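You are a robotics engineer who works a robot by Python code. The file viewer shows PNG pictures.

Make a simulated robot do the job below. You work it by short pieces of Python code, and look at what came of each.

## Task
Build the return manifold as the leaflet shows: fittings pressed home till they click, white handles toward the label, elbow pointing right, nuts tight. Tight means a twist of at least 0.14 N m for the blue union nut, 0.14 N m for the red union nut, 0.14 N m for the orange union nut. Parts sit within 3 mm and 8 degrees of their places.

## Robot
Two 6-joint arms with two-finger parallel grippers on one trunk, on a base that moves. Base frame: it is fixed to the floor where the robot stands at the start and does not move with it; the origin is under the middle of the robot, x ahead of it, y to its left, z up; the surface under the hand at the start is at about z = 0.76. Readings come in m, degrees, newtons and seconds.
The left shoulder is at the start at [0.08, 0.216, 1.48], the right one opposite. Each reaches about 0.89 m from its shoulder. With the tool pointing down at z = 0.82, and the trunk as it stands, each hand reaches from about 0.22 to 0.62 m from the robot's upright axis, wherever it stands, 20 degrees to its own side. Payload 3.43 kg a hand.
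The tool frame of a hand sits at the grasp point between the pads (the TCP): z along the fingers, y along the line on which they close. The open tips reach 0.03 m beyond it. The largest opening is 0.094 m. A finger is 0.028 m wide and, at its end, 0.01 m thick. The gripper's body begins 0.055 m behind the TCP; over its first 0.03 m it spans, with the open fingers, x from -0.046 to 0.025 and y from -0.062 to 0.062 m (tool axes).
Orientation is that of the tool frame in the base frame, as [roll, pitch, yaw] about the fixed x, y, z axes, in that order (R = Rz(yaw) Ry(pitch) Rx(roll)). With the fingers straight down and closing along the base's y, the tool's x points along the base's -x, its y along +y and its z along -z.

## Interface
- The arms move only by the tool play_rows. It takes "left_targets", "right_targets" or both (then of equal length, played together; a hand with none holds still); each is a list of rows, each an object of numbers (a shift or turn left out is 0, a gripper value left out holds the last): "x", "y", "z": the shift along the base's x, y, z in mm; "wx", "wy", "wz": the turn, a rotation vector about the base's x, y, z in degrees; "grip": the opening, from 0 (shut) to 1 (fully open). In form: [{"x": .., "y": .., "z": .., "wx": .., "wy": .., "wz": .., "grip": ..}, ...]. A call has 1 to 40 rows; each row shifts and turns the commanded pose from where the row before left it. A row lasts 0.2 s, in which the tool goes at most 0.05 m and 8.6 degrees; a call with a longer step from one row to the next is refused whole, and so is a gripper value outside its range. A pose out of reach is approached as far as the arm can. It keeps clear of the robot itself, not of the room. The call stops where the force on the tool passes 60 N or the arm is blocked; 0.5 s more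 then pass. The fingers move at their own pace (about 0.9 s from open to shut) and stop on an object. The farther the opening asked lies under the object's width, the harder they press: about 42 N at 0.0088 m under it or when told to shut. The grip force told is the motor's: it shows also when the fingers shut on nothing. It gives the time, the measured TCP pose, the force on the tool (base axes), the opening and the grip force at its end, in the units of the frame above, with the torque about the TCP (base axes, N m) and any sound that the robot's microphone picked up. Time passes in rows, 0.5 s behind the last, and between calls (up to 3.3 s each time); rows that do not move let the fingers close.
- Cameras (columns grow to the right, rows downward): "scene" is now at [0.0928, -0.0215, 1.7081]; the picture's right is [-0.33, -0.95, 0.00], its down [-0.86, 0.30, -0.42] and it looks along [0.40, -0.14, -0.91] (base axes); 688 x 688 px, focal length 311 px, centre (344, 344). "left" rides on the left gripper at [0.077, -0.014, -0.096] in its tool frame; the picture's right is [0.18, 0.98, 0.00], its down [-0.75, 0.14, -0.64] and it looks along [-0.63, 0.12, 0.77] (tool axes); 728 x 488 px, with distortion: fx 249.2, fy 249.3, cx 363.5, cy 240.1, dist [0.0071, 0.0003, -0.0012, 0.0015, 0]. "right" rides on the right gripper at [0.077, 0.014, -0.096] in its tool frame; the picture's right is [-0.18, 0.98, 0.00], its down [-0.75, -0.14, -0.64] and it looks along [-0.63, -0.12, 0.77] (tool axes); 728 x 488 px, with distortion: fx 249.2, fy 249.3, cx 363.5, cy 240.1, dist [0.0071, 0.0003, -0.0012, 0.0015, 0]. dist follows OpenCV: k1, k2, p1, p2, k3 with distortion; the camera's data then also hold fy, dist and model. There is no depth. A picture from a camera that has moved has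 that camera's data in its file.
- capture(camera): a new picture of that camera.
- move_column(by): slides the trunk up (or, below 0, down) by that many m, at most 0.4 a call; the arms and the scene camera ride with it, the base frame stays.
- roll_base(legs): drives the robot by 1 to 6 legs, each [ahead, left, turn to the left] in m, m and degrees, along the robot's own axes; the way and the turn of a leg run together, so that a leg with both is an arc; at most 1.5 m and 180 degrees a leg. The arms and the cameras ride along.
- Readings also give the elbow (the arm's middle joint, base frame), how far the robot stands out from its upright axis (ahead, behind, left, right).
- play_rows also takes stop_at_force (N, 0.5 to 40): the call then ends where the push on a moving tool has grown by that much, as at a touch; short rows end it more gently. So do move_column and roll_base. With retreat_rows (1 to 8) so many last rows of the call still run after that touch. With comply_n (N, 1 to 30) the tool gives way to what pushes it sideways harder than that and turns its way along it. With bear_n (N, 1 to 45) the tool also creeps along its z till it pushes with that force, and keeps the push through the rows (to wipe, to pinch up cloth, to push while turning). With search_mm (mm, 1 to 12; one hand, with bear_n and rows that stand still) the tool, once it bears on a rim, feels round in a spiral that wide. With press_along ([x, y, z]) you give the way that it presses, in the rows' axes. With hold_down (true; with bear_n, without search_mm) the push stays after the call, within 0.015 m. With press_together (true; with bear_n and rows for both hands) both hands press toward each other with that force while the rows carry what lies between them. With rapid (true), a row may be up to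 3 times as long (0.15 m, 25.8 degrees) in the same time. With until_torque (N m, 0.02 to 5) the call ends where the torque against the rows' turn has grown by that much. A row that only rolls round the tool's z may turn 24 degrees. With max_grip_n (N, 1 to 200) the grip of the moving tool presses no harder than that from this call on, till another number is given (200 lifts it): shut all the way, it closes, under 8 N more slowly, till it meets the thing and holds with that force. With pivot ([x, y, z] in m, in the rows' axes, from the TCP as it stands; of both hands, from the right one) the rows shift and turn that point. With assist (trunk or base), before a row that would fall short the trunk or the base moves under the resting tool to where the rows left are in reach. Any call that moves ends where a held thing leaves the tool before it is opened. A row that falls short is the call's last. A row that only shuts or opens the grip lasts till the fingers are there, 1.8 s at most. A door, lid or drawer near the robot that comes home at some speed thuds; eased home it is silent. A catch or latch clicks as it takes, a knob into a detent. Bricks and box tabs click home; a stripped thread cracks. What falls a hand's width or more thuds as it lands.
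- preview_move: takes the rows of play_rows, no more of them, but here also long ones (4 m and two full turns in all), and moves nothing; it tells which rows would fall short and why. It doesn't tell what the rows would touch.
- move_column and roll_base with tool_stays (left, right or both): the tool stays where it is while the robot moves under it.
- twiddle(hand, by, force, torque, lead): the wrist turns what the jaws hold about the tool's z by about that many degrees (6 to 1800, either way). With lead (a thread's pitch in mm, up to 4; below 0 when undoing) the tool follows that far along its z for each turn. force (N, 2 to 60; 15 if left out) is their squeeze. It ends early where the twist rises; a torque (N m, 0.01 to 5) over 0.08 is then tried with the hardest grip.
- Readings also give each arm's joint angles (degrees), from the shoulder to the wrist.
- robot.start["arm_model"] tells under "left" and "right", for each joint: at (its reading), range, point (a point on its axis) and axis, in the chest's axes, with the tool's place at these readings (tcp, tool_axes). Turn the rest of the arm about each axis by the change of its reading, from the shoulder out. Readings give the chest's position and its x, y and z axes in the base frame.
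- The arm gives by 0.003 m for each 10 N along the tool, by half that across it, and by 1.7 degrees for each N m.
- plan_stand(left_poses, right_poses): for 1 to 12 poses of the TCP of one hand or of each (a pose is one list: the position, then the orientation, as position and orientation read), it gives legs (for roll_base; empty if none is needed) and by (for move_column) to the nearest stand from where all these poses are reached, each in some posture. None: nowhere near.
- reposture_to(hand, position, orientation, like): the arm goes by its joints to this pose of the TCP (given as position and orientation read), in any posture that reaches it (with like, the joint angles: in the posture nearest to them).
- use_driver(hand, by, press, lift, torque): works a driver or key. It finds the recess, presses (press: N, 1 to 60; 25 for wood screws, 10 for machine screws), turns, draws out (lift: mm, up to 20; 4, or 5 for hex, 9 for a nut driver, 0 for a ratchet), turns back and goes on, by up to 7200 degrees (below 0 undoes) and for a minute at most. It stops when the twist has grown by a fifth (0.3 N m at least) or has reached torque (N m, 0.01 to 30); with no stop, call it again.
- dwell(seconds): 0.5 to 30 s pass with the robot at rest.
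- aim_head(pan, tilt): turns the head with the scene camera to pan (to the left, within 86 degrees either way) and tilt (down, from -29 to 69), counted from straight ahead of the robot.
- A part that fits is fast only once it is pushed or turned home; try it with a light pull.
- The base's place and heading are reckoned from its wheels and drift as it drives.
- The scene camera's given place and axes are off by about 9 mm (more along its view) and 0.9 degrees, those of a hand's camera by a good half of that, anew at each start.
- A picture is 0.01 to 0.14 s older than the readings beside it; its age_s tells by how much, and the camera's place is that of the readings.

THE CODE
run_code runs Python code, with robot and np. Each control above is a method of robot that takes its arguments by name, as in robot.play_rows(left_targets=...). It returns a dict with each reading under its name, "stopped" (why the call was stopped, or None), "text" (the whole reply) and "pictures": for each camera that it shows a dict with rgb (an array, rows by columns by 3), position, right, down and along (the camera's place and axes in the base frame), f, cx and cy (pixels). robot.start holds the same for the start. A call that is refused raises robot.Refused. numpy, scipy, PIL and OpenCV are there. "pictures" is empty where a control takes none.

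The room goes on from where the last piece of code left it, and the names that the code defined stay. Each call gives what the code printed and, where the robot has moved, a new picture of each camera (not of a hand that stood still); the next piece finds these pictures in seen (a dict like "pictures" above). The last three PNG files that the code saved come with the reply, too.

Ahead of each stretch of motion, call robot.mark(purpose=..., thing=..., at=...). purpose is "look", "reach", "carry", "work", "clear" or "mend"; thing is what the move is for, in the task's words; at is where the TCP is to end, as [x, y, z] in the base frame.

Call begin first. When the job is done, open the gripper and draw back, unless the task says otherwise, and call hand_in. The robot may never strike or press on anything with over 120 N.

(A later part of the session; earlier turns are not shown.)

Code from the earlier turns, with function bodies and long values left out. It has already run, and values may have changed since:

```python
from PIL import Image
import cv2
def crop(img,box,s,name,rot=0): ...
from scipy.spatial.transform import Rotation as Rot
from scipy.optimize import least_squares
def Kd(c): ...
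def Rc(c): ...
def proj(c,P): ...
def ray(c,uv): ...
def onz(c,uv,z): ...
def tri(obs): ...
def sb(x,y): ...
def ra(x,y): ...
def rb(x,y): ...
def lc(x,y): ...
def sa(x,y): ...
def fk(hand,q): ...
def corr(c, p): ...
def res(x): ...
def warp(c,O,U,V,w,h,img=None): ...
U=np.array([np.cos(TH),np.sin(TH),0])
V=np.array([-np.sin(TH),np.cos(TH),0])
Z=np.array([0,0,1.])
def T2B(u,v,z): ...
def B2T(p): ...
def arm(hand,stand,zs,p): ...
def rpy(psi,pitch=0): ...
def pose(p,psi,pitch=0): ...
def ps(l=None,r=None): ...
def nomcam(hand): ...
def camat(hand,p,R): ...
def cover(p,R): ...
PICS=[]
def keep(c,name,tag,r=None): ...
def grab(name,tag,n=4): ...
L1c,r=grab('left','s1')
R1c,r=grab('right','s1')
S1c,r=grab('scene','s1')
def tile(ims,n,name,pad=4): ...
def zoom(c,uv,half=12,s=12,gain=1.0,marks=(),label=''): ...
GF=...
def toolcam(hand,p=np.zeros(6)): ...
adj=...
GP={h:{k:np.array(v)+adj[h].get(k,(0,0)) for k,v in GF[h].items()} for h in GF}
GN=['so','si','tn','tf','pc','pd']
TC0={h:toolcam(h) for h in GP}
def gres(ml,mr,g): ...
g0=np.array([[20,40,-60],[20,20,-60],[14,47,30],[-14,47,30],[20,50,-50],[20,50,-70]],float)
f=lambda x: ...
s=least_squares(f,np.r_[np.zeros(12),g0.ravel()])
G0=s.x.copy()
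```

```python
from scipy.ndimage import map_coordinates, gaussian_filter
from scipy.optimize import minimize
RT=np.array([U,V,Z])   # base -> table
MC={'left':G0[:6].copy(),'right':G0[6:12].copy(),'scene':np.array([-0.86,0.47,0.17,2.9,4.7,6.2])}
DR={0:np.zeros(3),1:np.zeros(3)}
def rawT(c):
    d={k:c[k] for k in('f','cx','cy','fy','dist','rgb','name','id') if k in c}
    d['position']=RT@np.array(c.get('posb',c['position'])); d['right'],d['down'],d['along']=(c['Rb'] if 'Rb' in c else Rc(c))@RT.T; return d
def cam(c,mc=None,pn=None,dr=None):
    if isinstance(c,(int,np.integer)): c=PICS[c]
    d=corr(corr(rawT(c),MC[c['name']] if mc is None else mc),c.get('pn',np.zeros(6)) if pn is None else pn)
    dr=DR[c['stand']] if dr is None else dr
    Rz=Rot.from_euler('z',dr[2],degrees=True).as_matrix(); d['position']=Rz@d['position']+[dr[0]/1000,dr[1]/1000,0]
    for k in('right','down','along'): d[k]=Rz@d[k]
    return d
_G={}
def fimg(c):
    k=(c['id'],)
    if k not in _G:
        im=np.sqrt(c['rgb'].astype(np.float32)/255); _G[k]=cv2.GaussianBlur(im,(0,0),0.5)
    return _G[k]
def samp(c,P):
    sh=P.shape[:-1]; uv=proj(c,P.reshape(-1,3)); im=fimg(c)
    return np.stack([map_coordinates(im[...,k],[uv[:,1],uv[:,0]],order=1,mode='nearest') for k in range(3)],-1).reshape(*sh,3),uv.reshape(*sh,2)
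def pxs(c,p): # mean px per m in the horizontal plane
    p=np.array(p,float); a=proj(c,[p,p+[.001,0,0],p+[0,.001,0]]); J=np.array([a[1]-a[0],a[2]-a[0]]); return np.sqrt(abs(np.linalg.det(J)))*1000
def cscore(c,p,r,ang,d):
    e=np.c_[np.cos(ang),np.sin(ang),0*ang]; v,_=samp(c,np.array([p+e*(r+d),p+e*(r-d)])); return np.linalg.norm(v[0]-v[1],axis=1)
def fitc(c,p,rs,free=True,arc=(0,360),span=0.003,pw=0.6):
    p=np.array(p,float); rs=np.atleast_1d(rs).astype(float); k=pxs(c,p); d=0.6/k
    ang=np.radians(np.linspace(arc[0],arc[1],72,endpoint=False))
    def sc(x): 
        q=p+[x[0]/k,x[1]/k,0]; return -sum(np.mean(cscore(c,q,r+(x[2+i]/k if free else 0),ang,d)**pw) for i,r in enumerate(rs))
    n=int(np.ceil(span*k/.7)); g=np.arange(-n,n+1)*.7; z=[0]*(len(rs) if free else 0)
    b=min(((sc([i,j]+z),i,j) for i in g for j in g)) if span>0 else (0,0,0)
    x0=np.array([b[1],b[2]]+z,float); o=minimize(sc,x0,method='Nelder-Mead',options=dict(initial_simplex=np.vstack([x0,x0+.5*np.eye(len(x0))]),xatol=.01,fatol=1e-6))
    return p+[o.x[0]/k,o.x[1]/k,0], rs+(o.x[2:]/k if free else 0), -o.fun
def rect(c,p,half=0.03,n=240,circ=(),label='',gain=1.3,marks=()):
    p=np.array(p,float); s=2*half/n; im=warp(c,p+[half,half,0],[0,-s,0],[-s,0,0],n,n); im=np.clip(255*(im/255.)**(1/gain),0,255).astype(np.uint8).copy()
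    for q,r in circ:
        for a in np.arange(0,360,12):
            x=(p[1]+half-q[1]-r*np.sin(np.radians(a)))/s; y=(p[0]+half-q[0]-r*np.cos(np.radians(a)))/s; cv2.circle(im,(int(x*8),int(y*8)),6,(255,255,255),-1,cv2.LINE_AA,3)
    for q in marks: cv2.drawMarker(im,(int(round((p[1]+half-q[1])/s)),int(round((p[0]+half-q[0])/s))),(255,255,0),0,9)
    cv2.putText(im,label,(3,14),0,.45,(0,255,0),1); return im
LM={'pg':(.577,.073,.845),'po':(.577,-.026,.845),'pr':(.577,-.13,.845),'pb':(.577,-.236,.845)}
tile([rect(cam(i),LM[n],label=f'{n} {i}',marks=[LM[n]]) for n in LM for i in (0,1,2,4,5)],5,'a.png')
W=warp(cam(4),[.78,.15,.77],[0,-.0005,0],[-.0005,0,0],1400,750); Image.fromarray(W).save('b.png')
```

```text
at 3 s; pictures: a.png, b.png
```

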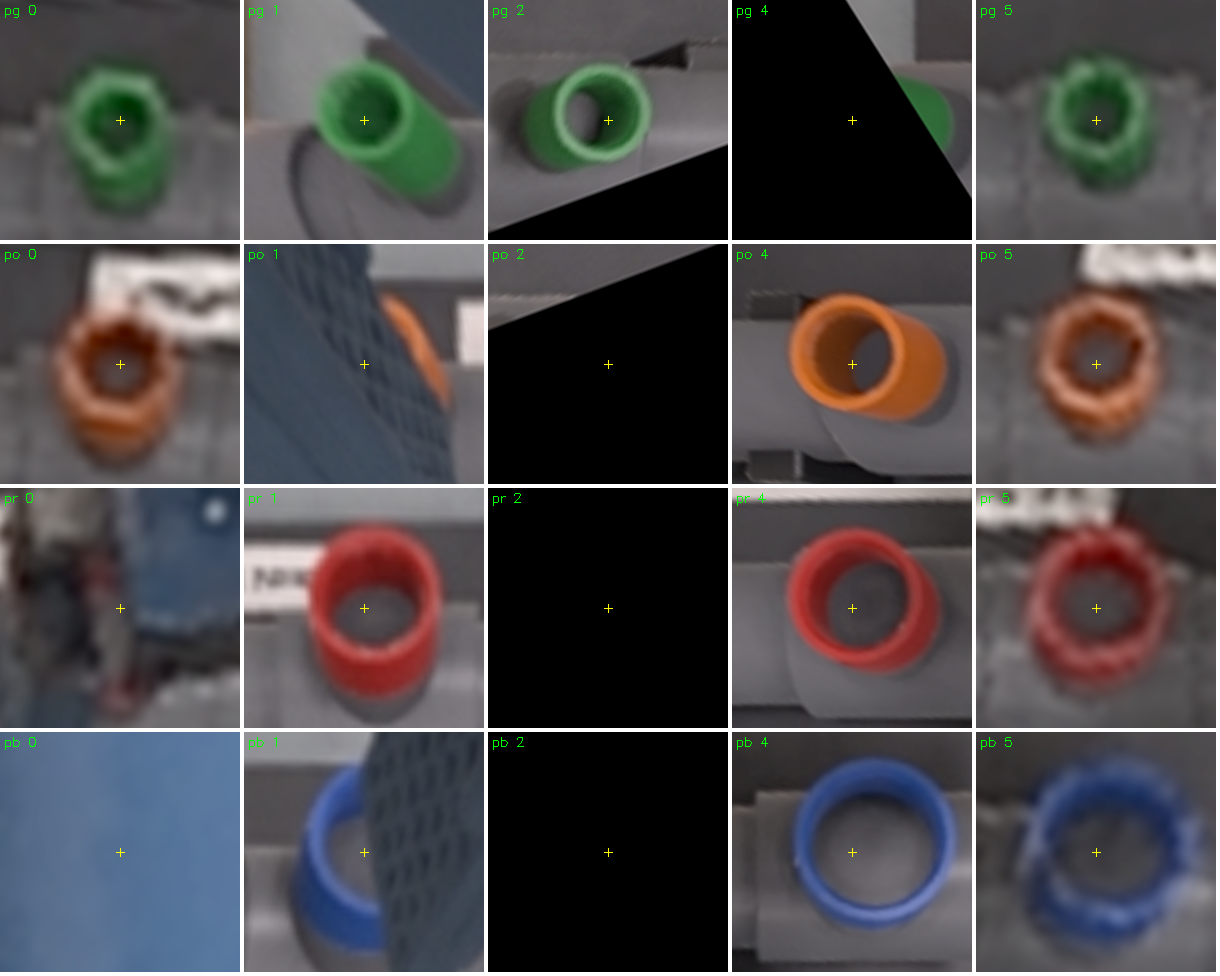

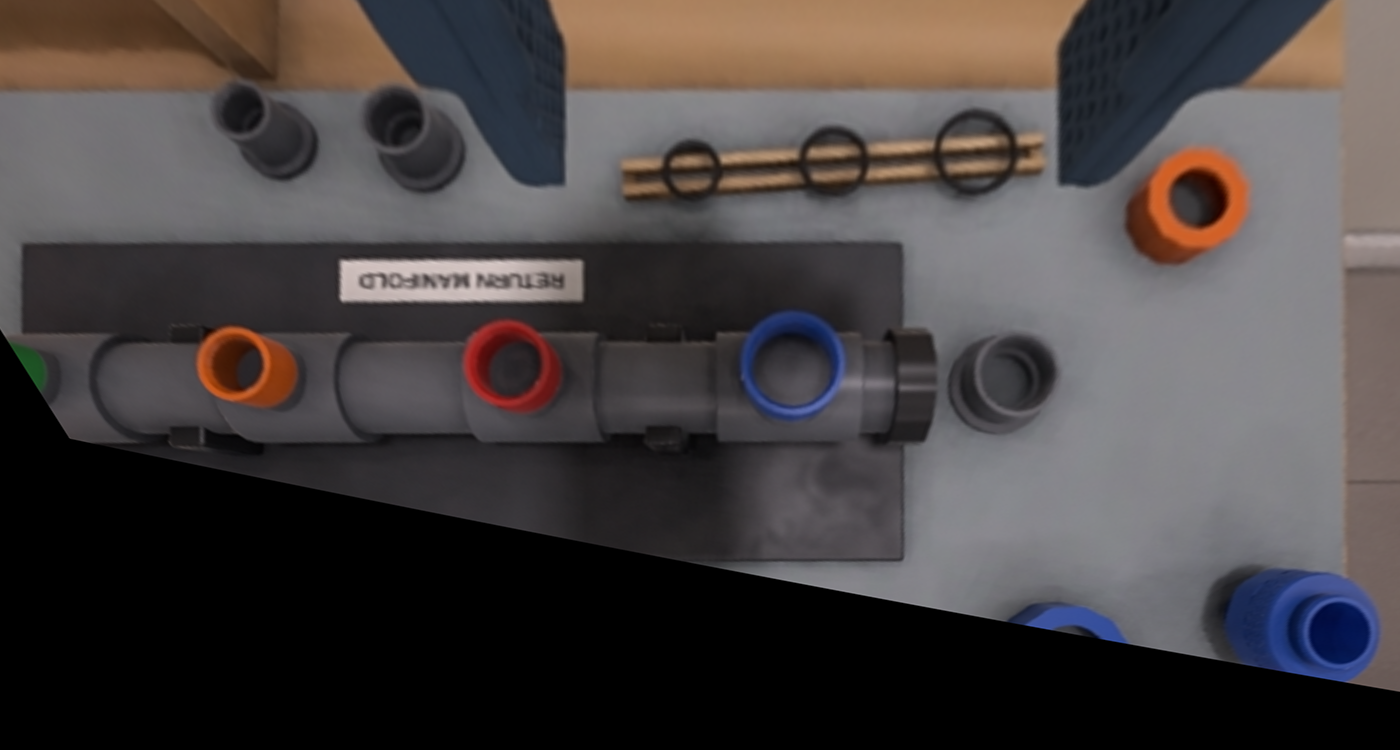

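```python
LM={k:np.array(v,float) for k,v in {'pg':(.579,.073,.845),'po':(.579,-.025,.845),'pr':(.579,-.131,.845),'pb':(.579,-.241,.845),
'vb':(.684,.350,.841),'vr':(.684,.281,.834),'vo':(.686,.21,.829),'vg':(.589,.332,.82),'uo':(.487,.209,.815),'ur':(.491,.28,.815),'ub':(.472,-.477,.8145),
'ts':(.708,.013,.7913),'tm':(.704,-.058,.7928),'tl':(.593,-.351,.79),'no':(.677,-.439,.7793),'nb':(.449,-.373,.7885),'nr':(.389,-.468,.786),
'bb':(.381,-.392,.819),'br':(.403,.284,.81),'bo':(.401,.21,.81),'os':(.695,-.196,.772),'om':(.70,-.267,.772),'ol':(.704,-.338,.772),'h1':(.492,.352,.776),'h2':(.405,.35,.776)}.items()}
def inview(c,p,m=6):
    if (np.array(p)-c['position'])@c['along']<0.02: return False
    uv=proj(c,p)[0]; h,w=c['rgb'].shape[:2]; return m<uv[0]<w-m and m<uv[1]<h-m
def sheet(names,ids,name,half=.035,n=160,cols=9):
    tile([rect(cam(i),LM[k],half,n,label=f'{k} {i}',marks=[LM[k]]) for k in names for i in ids if inview(cam(i),LM[k])],cols,name)
sheet(['vb','vr','vo','vg','uo','ur','ub','ts','tm','tl'],range(6),'a.png')
sheet(['no','nb','nr','bb','br','bo','os','om','ol','h1','h2'],range(6),'b.png')
```

```text
at 3 s; pictures: a.png, b.png
```

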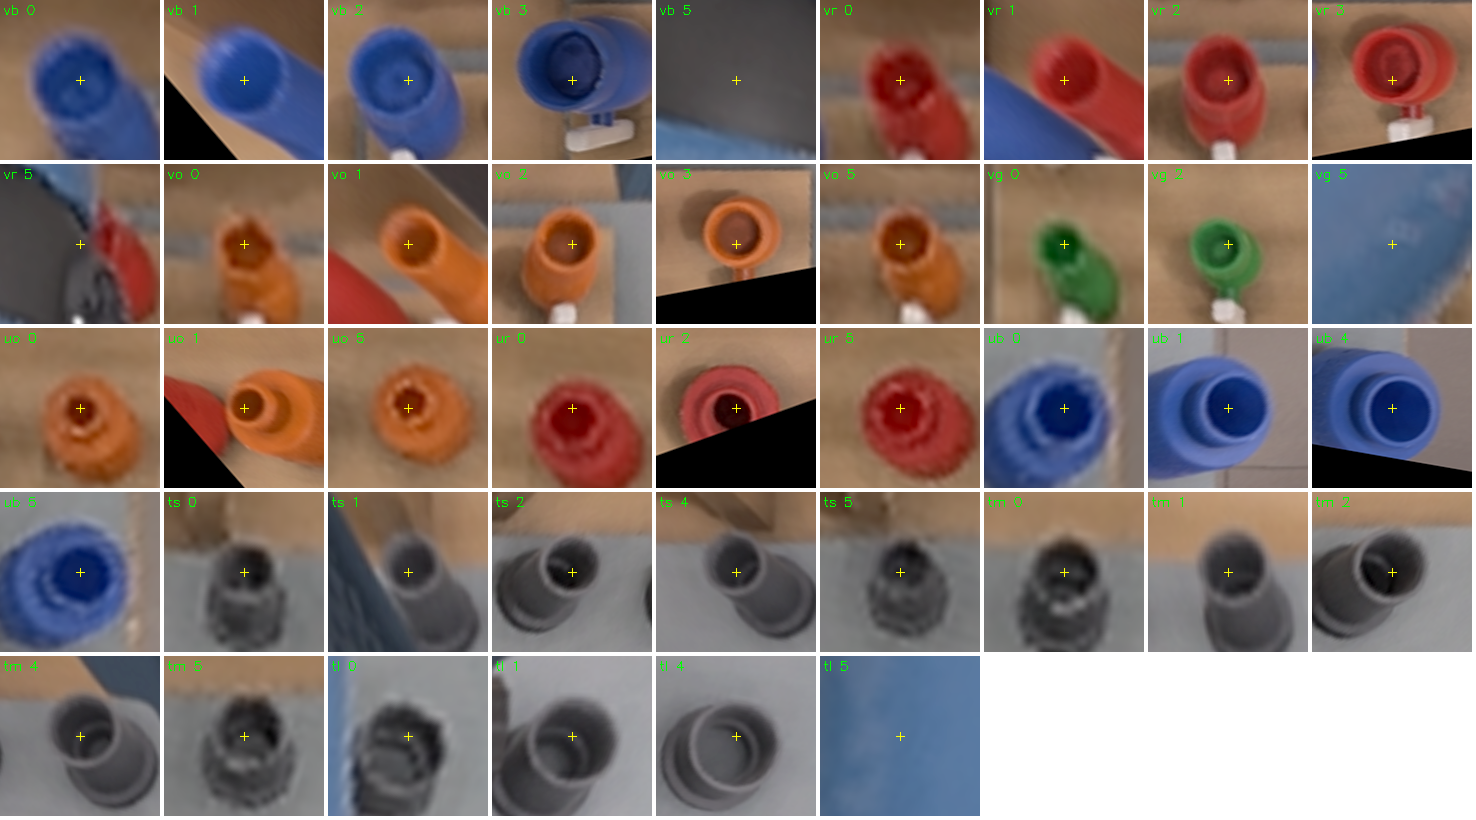

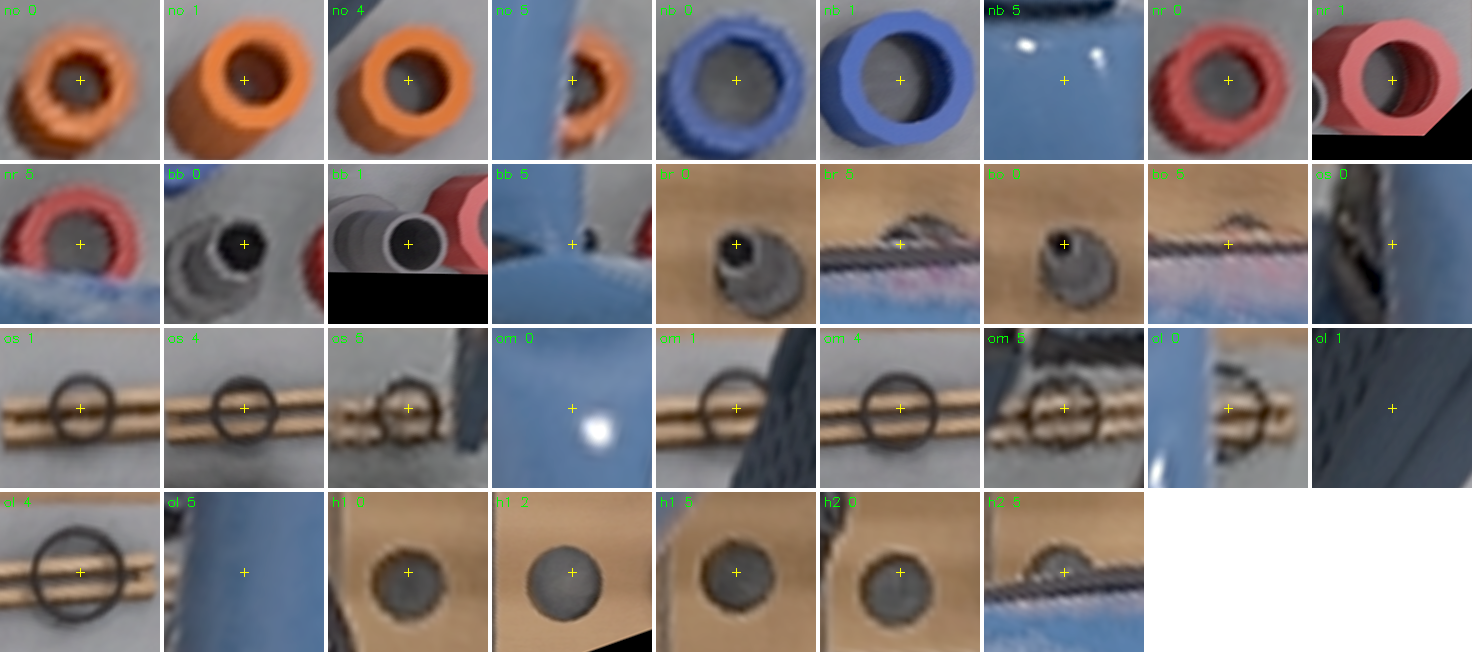

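```python
RAD={k:np.array(v)/1000 for k,v in {'pg':(12,9.5),'po':(14.3,11.5),'pr':(16.7,13.5),'pb':(20.5,17.5),'vb':(18,15),'vr':(15.5,12.5),'vo':(12.7,10),'vg':(10.5,8),'uo':(9.3,7),'ur':(11.3,8.5),'ub':(16,13.5),
'ts':(12.5,10),'tm':(14.5,12),'tl':(19,16.5),'no':(23,14),'nb':(29.5,20.3),'nr':(26,16.5),'bb':(13.3,11),'br':(9,7),'bo':(7,5),'os':(15,12),'om':(17.5,14.5),'ol':(21,18),'h1':(16.5,),'h2':(16.5,)}.items()}
OBS={}
CORN={'cFL':((.658,.139,.77),(-1,-1)),'cFR':((.658,-.301,.77),(-1,1)),'cNR':((.50,-.301,.77),(1,1)),'cNL':((.50,.139,.77),(1,-1)),
'lFL':((.650,-.020,.77),(-1,-1)),'lFR':((.650,-.142,.77),(-1,1)),'lNR':((.629,-.142,.77),(1,1)),'lNL':((.629,-.02,.77),(1,-1)),
'yFR':((.713,.177,.776),(-1,1)),'yFL':((.713,.381,.776),(-1,-1))}
for k,(p,_) in CORN.items(): LM[k]=np.array(p,float)
def fitcorner(c,p,sg,span=.005,L=.016):
    p=np.array(p,float); k=pxs(c,p); d=.6/k; q=p.copy()
    for it in range(2):
      for ax in(0,1):
        e=np.eye(3)[ax]; t=np.eye(3)[1-ax]*sg[1-ax]; offs=np.arange(-span,span,.05/k) if it==0 else np.arange(-1/k,1/k,.05/k)
        P=q+offs[:,None,None]*e+np.linspace(.003,L,12)[None,:,None]*t
        a,_=samp(c,P+d*e); b,_=samp(c,P-d*e); g=np.linalg.norm((a-b).mean(1),axis=1); g=gaussian_filter(g,4,mode='nearest'); q=q+e*offs[g.argmax()]
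    return q
def meas(lst,name=None,span=.005,free=True,cols=8,n=180,**kw):
    ims=[]
    for i,k in lst:
        c=cam(i); p=LM[k]
        if k in CORN:
            q=fitcorner(c,p,CORN[k][1],span); OBS[i,k]=dict(uv=proj(c,q)[0]); ims.append(rect(c,q,.02,n,label=f'{k} {i}',marks=[q]))
        else:
            q,rs,s_=fitc(c,p,RAD[k],False,span=span,**kw)
            if free and c['name']!='scene': q,rs,s_=fitc(c,q,rs,True,span=0,**kw)
            OBS[i,k]=dict(uv=proj(c,q)[0],rd=rs/(c['position'][2]-q[2]))
            ims.append(rect(c,q,max(RAD[k])*1.5,n,[(q,r) for r in rs],f'{k} {i} '+' '.join('%.1f'%(r*1000) for r in rs)))
    if name: tile(ims,cols,name)
vis={'pg':(0,1,2,5),'po':(0,4,5),'pr':(1,4,5),'pb':(4,5),'vb':(0,1,2,3),'vr':(0,1,2,3),'vo':(0,1,2,3,5),'vg':(0,2),'uo':(0,1,5),'ur':(0,2,5),'ub':(0,1,4,5),'ts':(1,2,4),'tm':(1,2,4),'tl':(1,4),
'no':(0,1,4),'nb':(0,1),'nr':(0,1),'bb':(0,1),'os':(1,4,5),'om':(4,5),'ol':(4,),'h1':(0,2,5),'h2':(0,),'br':(0,),'bo':(0,)}
l=[(i,k) for k,v in vis.items() for i in v]
meas(l[:36],'a.png',span=.007); meas(l[36:],'b.png',span=.007)
meas([(i,k) for k in CORN for i in range(6) if inview(cam(i),LM[k])],'c.png',span=.007,cols=9,n=160)
```

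```text
at 3 s; pictures: a.png, b.png, c.png
```

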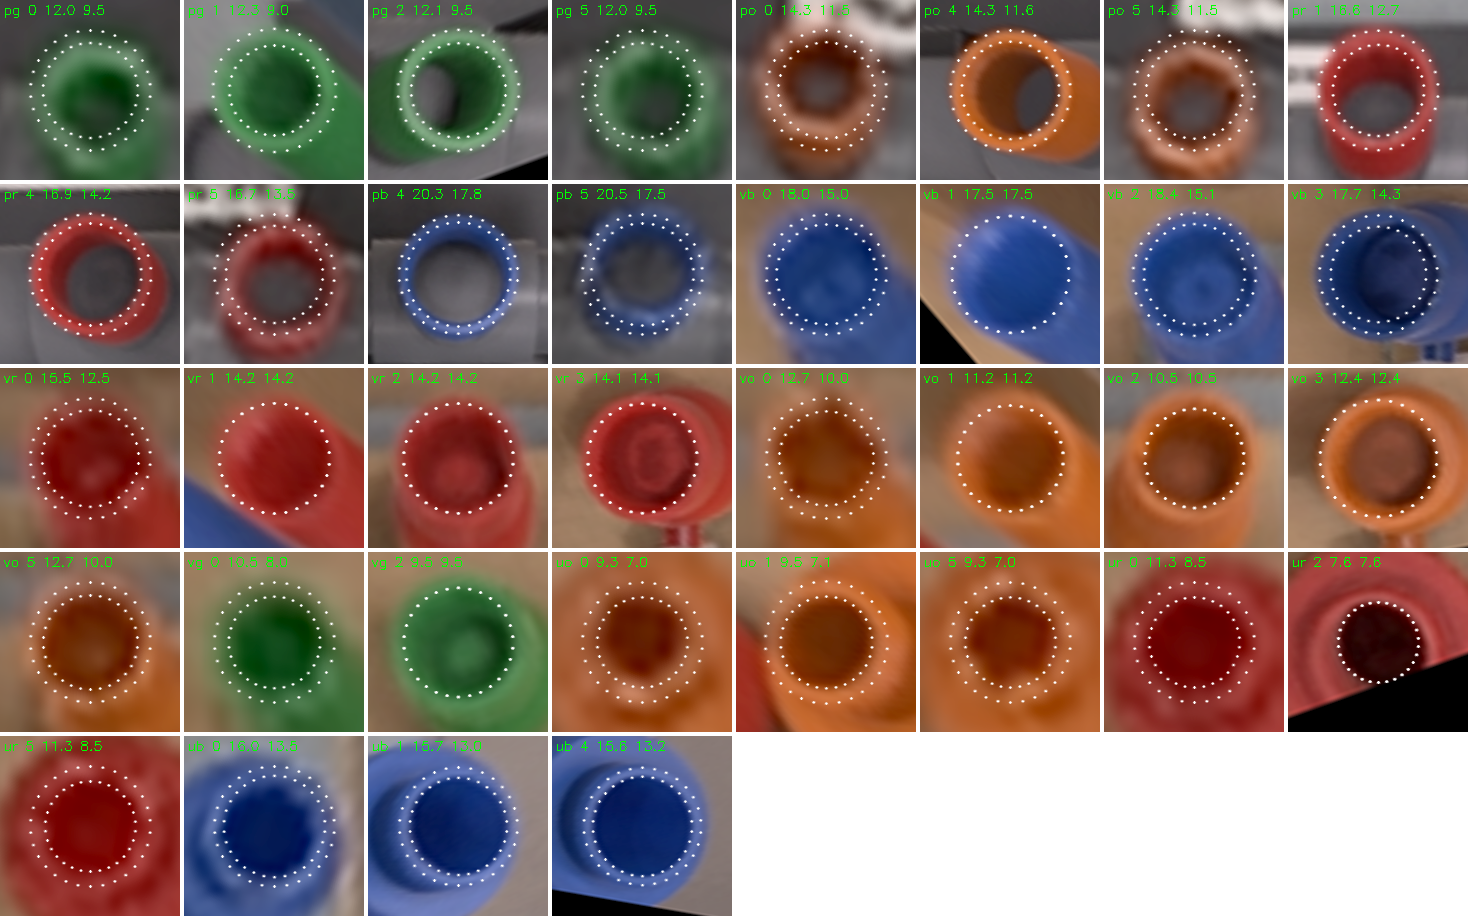

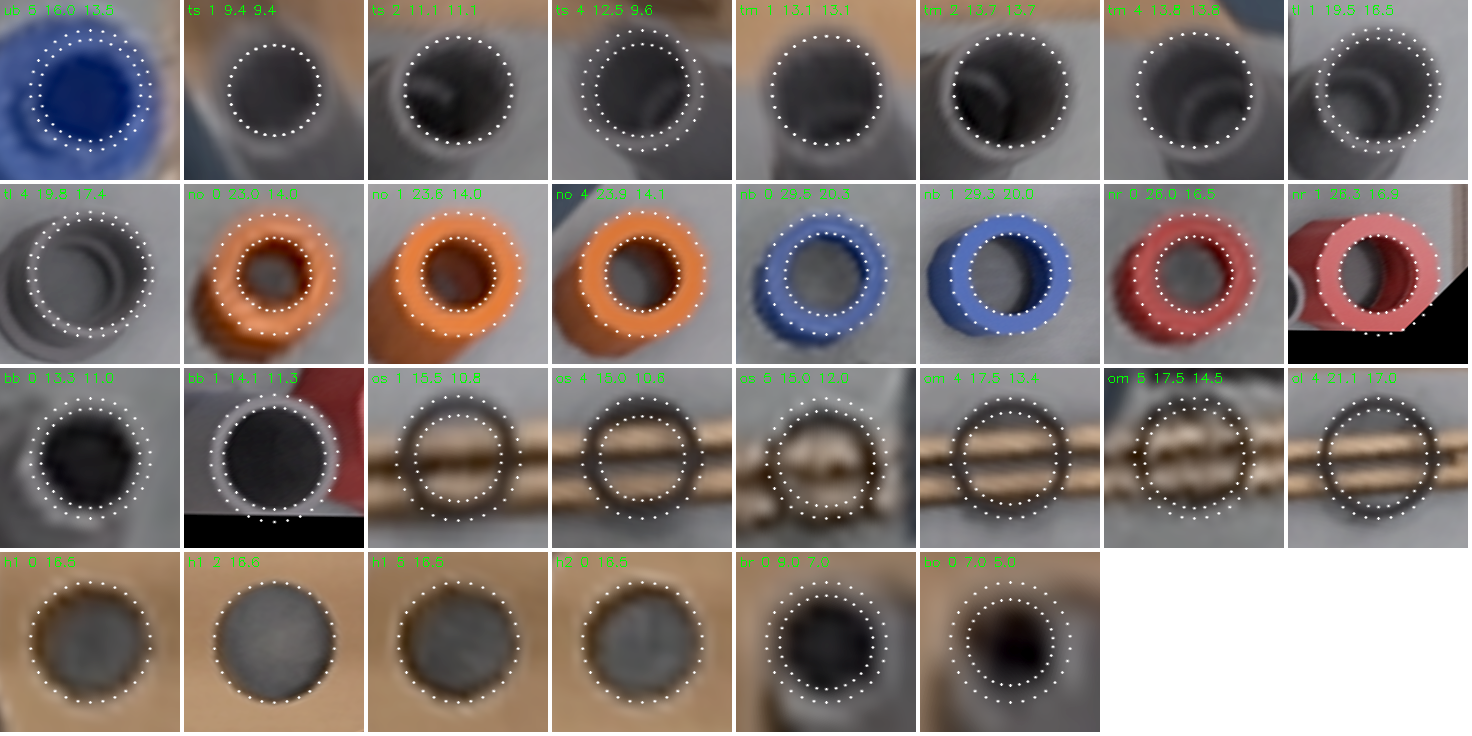

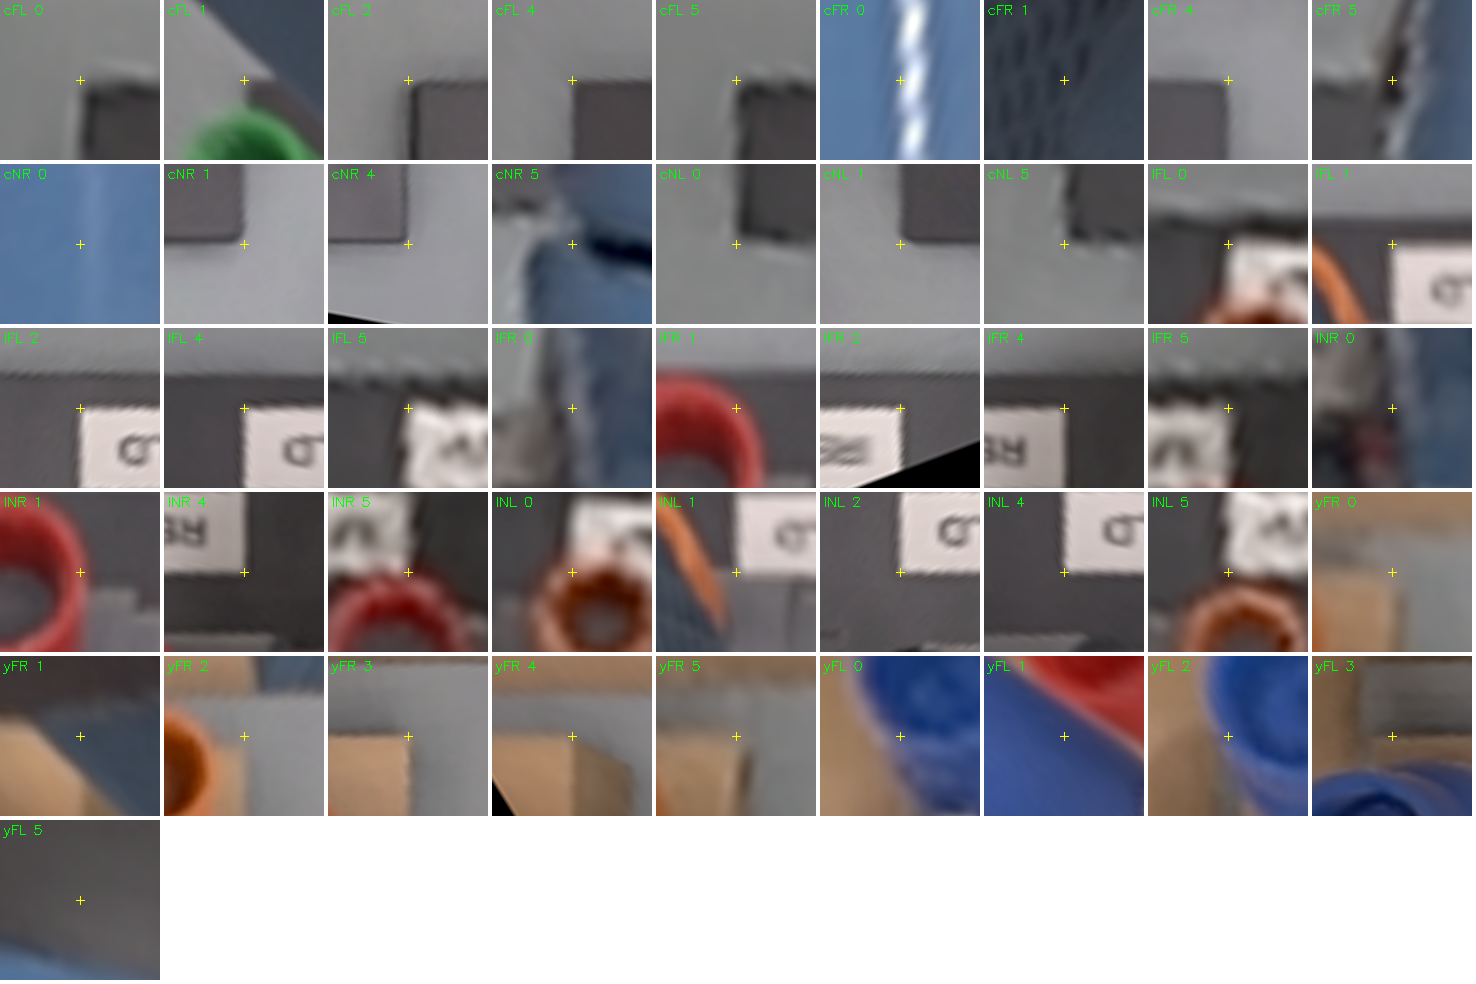

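```python
okc={'cFL':(0,2,4,5),'cFR':(4,),'cNR':(1,4),'cNL':(0,1,5),'lFL':(1,2,4,5),'lFR':(2,4,5),'lNR':(4,),'lNL':(2,4),'yFR':(3,4),'yFL':()}
for (i,k) in list(OBS):
    if k in okc and i not in okc[k]: del OBS[i,k]
RAD.update({k:np.array(v)/1000 for k,v in {'pg':(12.1,9.5),'po':(14.3,11.6),'pr':(16.9,14.2),'pb':(20.4,17.7),'vb':(18.4,15.7),'vr':(15,12.3),'vo':(12.6,9.9),'vg':(10.6,7.9),'ub':(15.7,13.1),'ts':(12.4,9.8),'tm':(14.9,12.3),'tl':(19.3,16.7),
'no':(23.5,14),'nb':(29.3,20),'nr':(26.3,16.5),'os':(15,10.6),'om':(17.5,13.2),'ol':(21.2,17),'bb':(14,11.3)}.items()})
meas(l,None,span=.007,free=False)
del OBS[2,'ur']
import scipy.sparse as sp
LM0={k:v.copy() for k,v in LM.items()}
ZP={}   # name -> (z,sigma)
SAMEZ=[(['cFL','cFR','cNR','cNL','lFL','lFR','lNR','lNL'],.0005),(['os','om','ol'],.0002),(['h1','h2','yFR'],.0002)]
def ba(verbose=True,show=None):
    ids=sorted({i for i,k in OBS}); names=sorted({k for i,k in OBS}); ni={k:j for j,k in enumerate(names)}
    o_g=18; o_d=36; o_p=39; o_l=o_p+6*len(ids); N=o_l+3*len(names)
    x0=np.r_[MC['left'],MC['right'],MC['scene'],G0[12:],DR[0],np.concatenate([PICS[i].get('pn',np.zeros(6)) for i in ids]),np.concatenate([LM[k]*1000 for k in names])]
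    mo={'left':0,'right':6,'scene':12}; per={i:[k for (j,k) in OBS if j==i] for i in ids}
    def blocks(x):
        B=[]
        for a,i in enumerate(ids):
            c=PICS[i]; ks=per[i]; cols=list(range(mo[c['name']],mo[c['name']]+6))+list(range(o_p+6*a,o_p+6*a+6))+list(range(o_d,o_d+3))
            uv=np.array([OBS[i,k]['uv'] for k in ks]); sg=np.array([OBS[i,k].get('sg',.4 if c['name']=='scene' else .3) for k in ks])
            li=np.array([[o_l+3*ni[k]+j for j in range(3)] for k in ks])
            f=lambda y,P: ((proj(cam(c,y[:6],y[6:12],y[12:15] if c['stand']==0 else np.zeros(3)),P/1000)-uv)/sg[:,None])
            y=x[cols]; P=x[li]; r=f(y,P); w=1/np.sqrt(1+(r**2).sum(1)/6)
            J=np.zeros((len(ks),2,N))
            for j in range(15 if c['stand']==0 else 12): d=np.zeros(15); d[j]=1e-3; J[:,:,cols[j]]=(f(y+d,P)-r)/1e-3
            for j in range(3):
                D=(f(y,P+np.eye(3)[j]*1e-3)-r)/1e-3
                for m in range(len(ks)): J[m,:,li[m,j]]=D[m]
            B.append(((r*w[:,None]).ravel(),(J*w[:,None,None]).reshape(-1,N)))
            for m,k in enumerate(ks): OBS[i,k]['res']=r[m]*sg[m]
        gc=list(range(12))+list(range(o_g,o_g+18)); g=lambda y:gres(y[:6],y[6:12],y[12:]); y=x[gc]; r=g(y); J=np.zeros((len(r),N))
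        for j in range(30): d=np.zeros(30); d[j]=1e-3; J[:,gc[j]]=(g(y+d)-r)/1e-3
        B.append((r,J)); rows=[]
        def lin(co,val,s): v=np.zeros(N); [v.__setitem__(j,w/s) for j,w in co]; rows.append((v@x-val/s,v))
        for j,s in enumerate([.45]*3+[4]*3+[.45]*3+[4]*3+[.8]*3+[7]*3): lin([(j,1)],0,s)
        for j,s in enumerate([4,4,.4]): lin([(o_d+j,1)],0,s)
        for a,i in enumerate(ids):
            sa_,sp_=PICS[i].get('psig',(.09,.8))
            for j,s in enumerate([sa_]*3+[sp_]*3): lin([(o_p+6*a+j,1)],0,s)
        for k in names:
            for j in range(3): lin([(o_l+3*ni[k]+j,1)],LM0[k][j]*1000,30 if j<2 else 10)
            if k in ZP: lin([(o_l+3*ni[k]+2,1)],ZP[k][0]*1000,ZP[k][1]*1000)
        for grp,s in SAMEZ:
            grp=[k for k in grp if k in ni]
            for k in grp[1:]: lin([(o_l+3*ni[k]+2,1),(o_l+3*ni[grp[0]]+2,-1)],0,s*1000)
        for co,val,s in EXTRA:
            if all(k in ni for k,j,w in co): lin([(o_l+3*ni[k]+j,w) for k,j,w in co],val*1000,s*1000)
        B.append((np.array([a for a,b in rows]),np.array([b for a,b in rows])))
        return np.concatenate([b[0] for b in B]),np.vstack([b[1] for b in B])
    x=x0
    for it in range(8):
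        r,J=blocks(x); H=J.T@J; dx=-np.linalg.solve(H,J.T@r); x=x+dx
        if abs(dx).max()<.02: break
    sd=np.sqrt(np.diag(np.linalg.inv(H)))
    for n_,o in mo.items(): MC[n_]=x[o:o+6]
    G0[12:]=x[o_g:o_g+18]; DR[0]=x[o_d:o_d+3]
    for a,i in enumerate(ids): PICS[i]['pn']=x[o_p+6*a:o_p+6*a+6]
    for k in names: LM[k]=x[o_l+3*ni[k]:][:3]/1000; SD[k]=sd[o_l+3*ni[k]:][:3]
    if verbose:
        print('chi2 %.0f / %d'%(r@r,len(r)-N),'drift',DR[0].round(2))
        for n_,o in mo.items(): print(n_,MC[n_].round(2),sd[o:o+6].round(2))
        for k in (show or names): print(k,(LM[k]*1000).round(1),SD[k].round(1),end=' | ' if ni[k]%2==0 else '\n')
        print('\nbad',[(i,k,o['res'].round(1).tolist()) for (i,k),o in OBS.items() if np.hypot(*o['res'])>.9])
SD={}; EXTRA=[([('pg',0,1),('po',0,-1)],0,.0003),([('pr',0,1),('po',0,-1)],0,.0003),([('pb',0,1),('pr',0,-1)],0,.0003)]
ba()
```

```text
chi2 86 / 225 drift [ 0.6   1.92 -0.09]
left [-0.3   0.21 -0.16  3.93  6.51 -4.55] [0.19 0.09 0.05 0.22 0.64 0.95]
right [ 0.11 -0.24 -0.1  -2.94  0.   -1.19] [0.18 0.08 0.05 0.21 0.63 0.93]
scene [-0.85  0.04  0.19 10.68  3.69 -1.1 ] [0.25 0.23 0.11 4.07 4.06 2.3 ]
bb [ 379.9 -391.6  822.2] [1.3 2.4 2.8] | bo [403.1 214.3 810.2] [3.9 3.  9.9]
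br [402.4 287.7 810.1] [3.9 3.7 9.9] | cFL [660.4 141.  768.8] [1.3 1.  1.3]
cFR [ 660.2 -301.8  768.8] [1.3 1.1 1.4] | cNL [498.4 139.4 768.7] [1.2 1.1 1.4]
cNR [ 499.8 -302.1  768.6] [1.1 1.  1.3] | h1 [488.9 356.  778.5] [1.4 1.2 1.4]
h2 [398.1 355.4 778.5] [1.9 1.8 1.4] | lFL [651.4 -19.6 769.3] [1.2 0.8 1.3]
lFR [ 651.8 -141.1  768.6] [1.2 0.8 1.4] | lNL [630.4 -19.4 769.3] [1.2 0.8 1.3]
lNR [ 630.6 -141.1  768.8] [1.2 0.8 1.4] | nb [ 449.4 -375.6  787.9] [1.4 2.7 3.7]
no [ 673.5 -438.1  785.6] [1.9 2.2 2.6] | nr [ 388.2 -469.5  787.6] [1.4 2.7 2.7]
ol [ 703.2 -337.1  771.6] [1.7 1.3 2.1] | om [ 698.9 -266.7  771.6] [1.6 1.  2.1]
os [ 694.2 -196.1  771.6] [1.6 0.8 2.1] | pb [ 580.8 -241.6  844.6] [1.  0.8 2.4]
pg [580.4  75.5 844.7] [1.  0.8 1.2] | po [580.5 -25.9 846.9] [1.  1.1 1.6]
pr [ 580.8 -130.7  845.8] [1.  0.8 1.3] | tl [ 588.2 -348.9  792.3] [1.2 1.3 2.1]
tm [709.2 -58.3 789.2] [1.2 0.8 1.3] | ts [712.8  13.4 790.3] [1.2 0.8 1.3]
ub [ 471.2 -479.   815.7] [1.2 1.7 1.7] | uo [488.9 211.9 813.5] [1.2 1.5 1.6]
ur [488.1 283.3 816.2] [2.9 2.9 7.2] | vb [688.6 356.7 840. ] [1.2 1.3 1.5]
vg [591.2 337.5 821.8] [1.5 1.4 3.8] | vo [690.9 212.6 826.2] [1.2 0.9 1.4]
vr [689.9 285.1 832.2] [1.2 1.  1.4] | yFR [719.8 180.5 778.5] [1.3 1.  1.4]

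bad [(0, 'po', [-0.4, -1.0]), (5, 'pr', [0.4, 0.9]), (5, 'pb', [1.0, -0.7]), (2, 'vb', [-0.4, -1.4]), (2, 'vo', [-0.4, 0.9])]
at 3 s; pictures: none, as the robot has not moved
```

```python
def zg(i,box,s,step=10,gain=1.2):
    c=PICS[i]; im=np.array(Image.fromarray(c['rgb']).crop(box).resize((int((box[2]-box[0])*s),int((box[3]-box[1])*s)),Image.BICUBIC)); im=np.clip(255*(im/255.)**(1/gain),0,255).astype(np.uint8).copy()
    for x in range(-(-box[0]//step)*step,box[2],step):
        X=int((x-box[0]+.5)*s); cv2.line(im,(X,0),(X,6),(255,255,0)); cv2.putText(im,str(x),(X-10,16),0,.35,(255,255,0))
    for y in range(-(-box[1]//step)*step,box[3],step):
        Y=int((y-box[1]+.5)*s); cv2.line(im,(0,Y),(6,Y),(255,255,0)); cv2.putText(im,str(y),(8,Y+4),0,.35,(255,255,0))
    return im
tile([zg(2,(110,125,210,205),7),zg(3,(195,25,295,105),7),zg(4,(620,205,720,285),7),zg(5,(215,255,315,345),6.2)],2,'a.png')
tile([zg(0,(130,185,230,295),7),zg(5,(325,240,415,345),7)],2,'b.png')
```

```text
at 3 s; pictures: a.png, b.png
```

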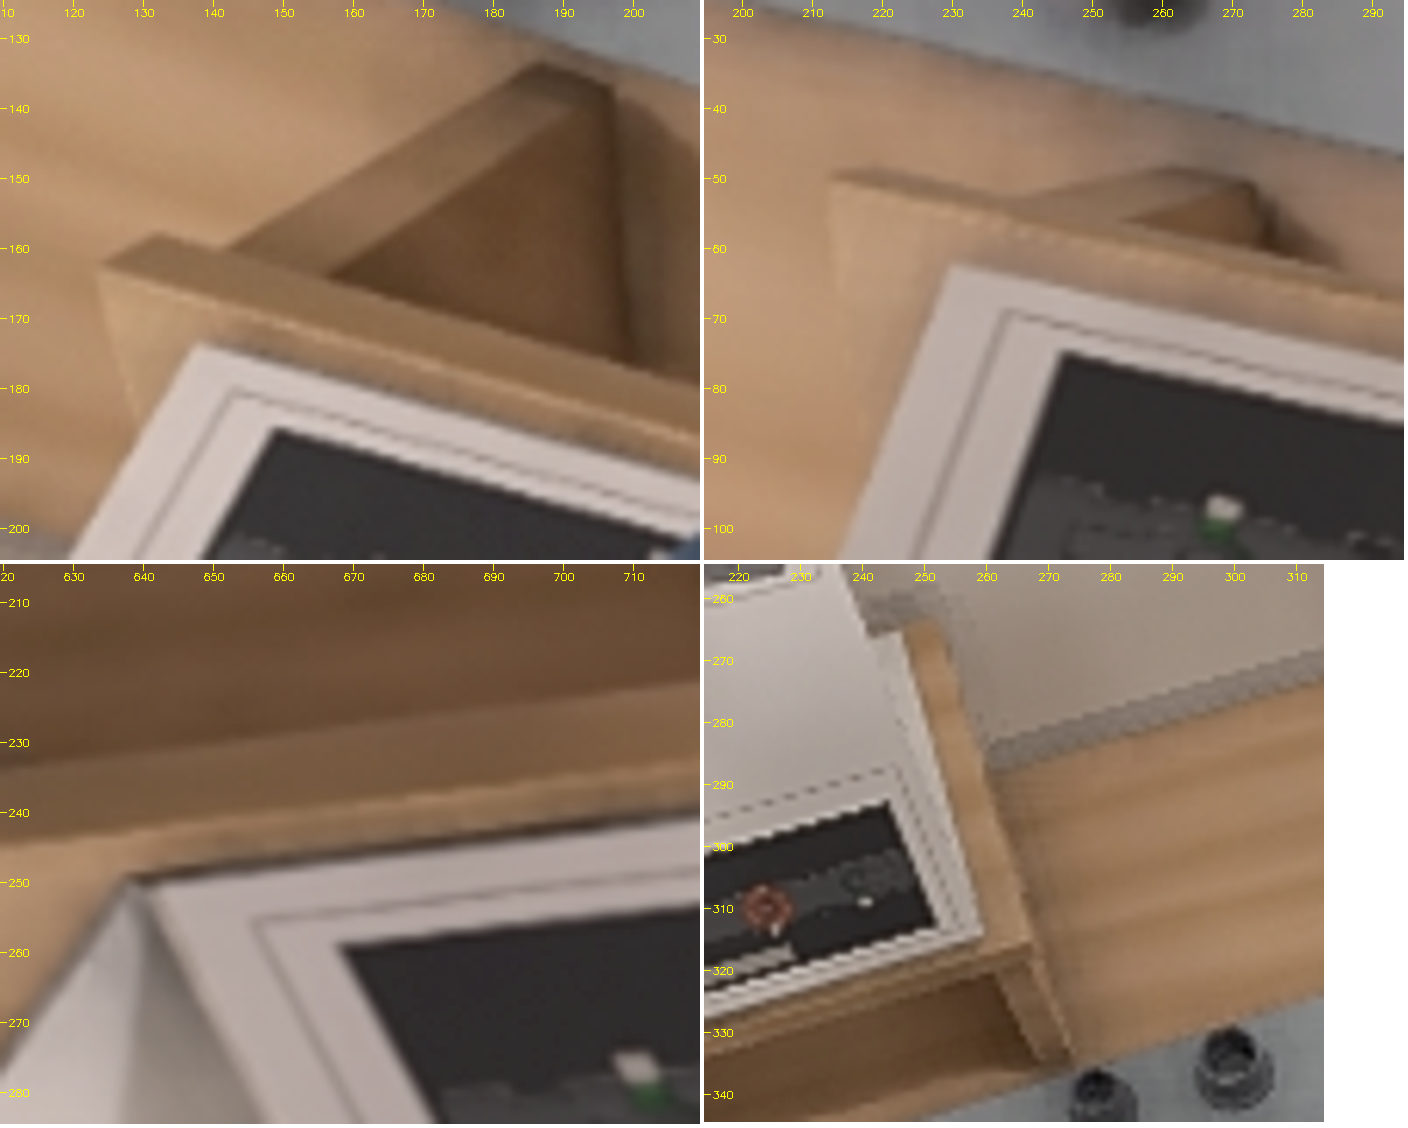

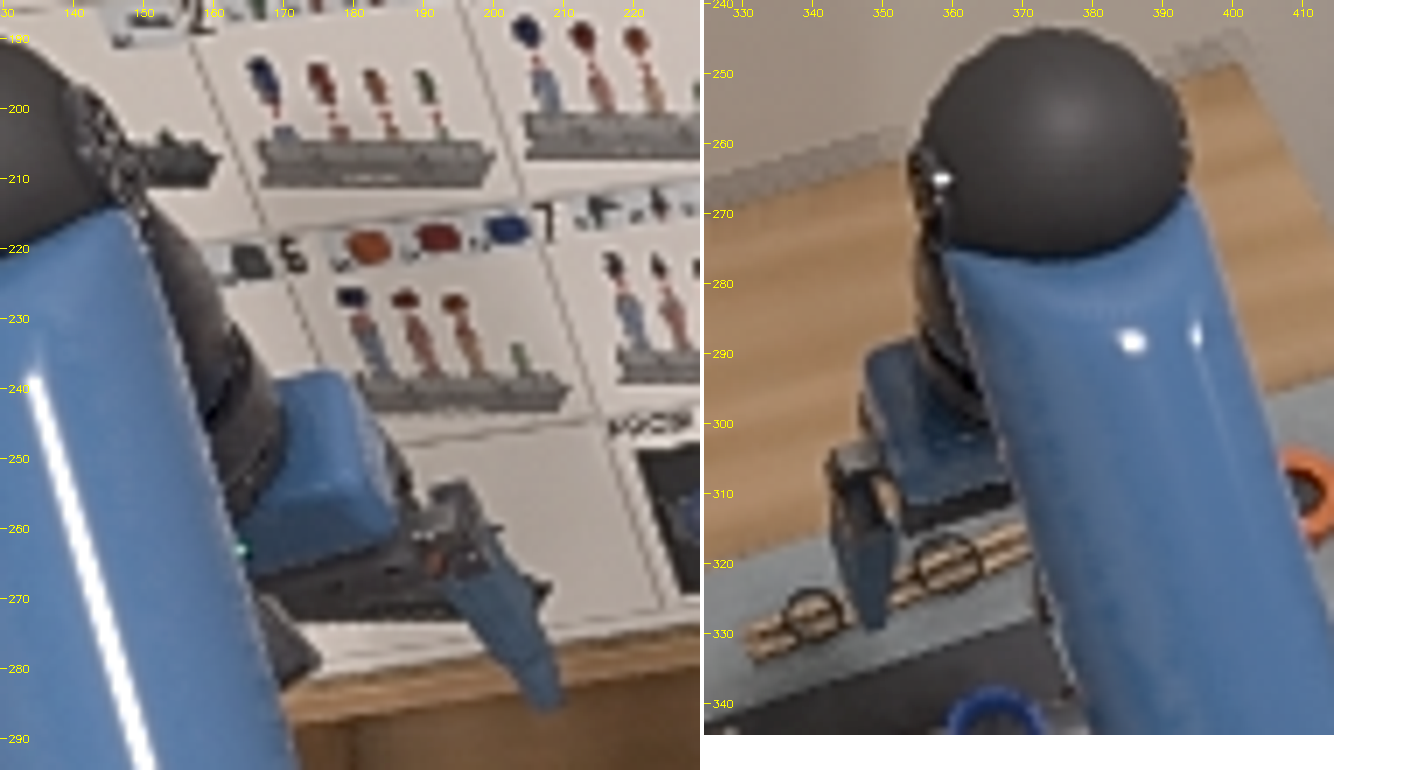

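```python
def tr(*obs): 
    P,e=tri([(cam(i),uv) for i,uv in obs]); return (P*1000).round(1),e
print('ledge top',tr((2,(123.3,162.2)),(3,(212.4,50)),(5,(267,315.3))))
print('ledge bot',tr((2,(132,157.8)),(3,(219,48.5))))
print('leaf BR',tr((2,(137.7,173.5)),(3,(229.7,62.3)),(4,(641,250.5)),(5,(259.6,314))))
print('box',tr((2,(148.5,185.5)),(3,(245.4,74.6)),(4,(667.7,258.8)),(5,(252,312.8))))
print('leg',tr((2,(197,136.7)),(3,(273,50.7)),(5,(268.8,335.5))))
def side(i,p,half=.04,n=320,label='',marks=(),az=None,gain=1.3,zc=0):
    # view on the vertical plane through p that faces the camera
    c=cam(i) if not isinstance(i,dict) else i; p=np.array(p,float)+[0,0,zc]; d=p-c['position']; d[2]=0; d/=np.linalg.norm(d)
    if az is not None: d=np.array([np.cos(np.radians(az)),np.sin(np.radians(az)),0])
    rt=np.cross(d,Z); s=2*half/n; im=warp(c,p-rt*half+Z*half,rt*s,-Z*s,n,n); im=np.clip(255*(im/255.)**(1/gain),0,255).astype(np.uint8).copy()
    for z in np.arange(np.ceil((p[2]-half)*100),(p[2]+half)*100):
        y=int(round((p[2]+half-z/100)/s)); cv2.line(im,(0,y),(8,y),(255,255,0)); cv2.line(im,(n-8,y),(n,y),(255,255,0)); cv2.putText(im,'%d'%(z*10),(10,y+4),0,.35,(255,255,0))
    for x in np.arange(-np.floor(half*100),half*100):
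        X=int(round(n/2+x/100/s)); cv2.line(im,(X,n-(14 if x==0 else 7)),(X,n),(255,255,0)); cv2.line(im,(X,0),(X,14 if x==0 else 7),(255,255,0))
    cv2.putText(im,label,(50,24),0,.45,(0,255,0),1); return im
tile([side(1,LM[k],.05,350,k,zc=-.02) for k in('vb','vr','vo','uo','ub','bb','pg','pr')]+[side(4,LM[k],.05,350,k,zc=-.02) for k in('ub','no','ts','tm')],4,'a.png')
```

```text
ledge top (array([746.9,  15.8, 892.3]), [[-0.6, -0.2], [0.8, 0.3], [0.0, -0.0]])
ledge bot (array([746.7,  15.9, 877.1]), [[-0.9, -0.4], [1.0, 0.7]])
leaf BR (array([753.1,  34.8, 900.2]), [[-1.4, 0.2], [1.3, 0.9], [0.0, -0.6], [0.1, 0.1]])
box (array([758.2,  53.3, 911.5]), [[-1.0, -0.0], [1.4, 0.4], [0.2, -0.6], [0.1, -0.2]])
leg (array([750.9,  39.3, 757.3]), [[-1.2, 0.4], [1.3, 0.7], [0.2, 0.4]])
at 3 s; pictures: a.png
```

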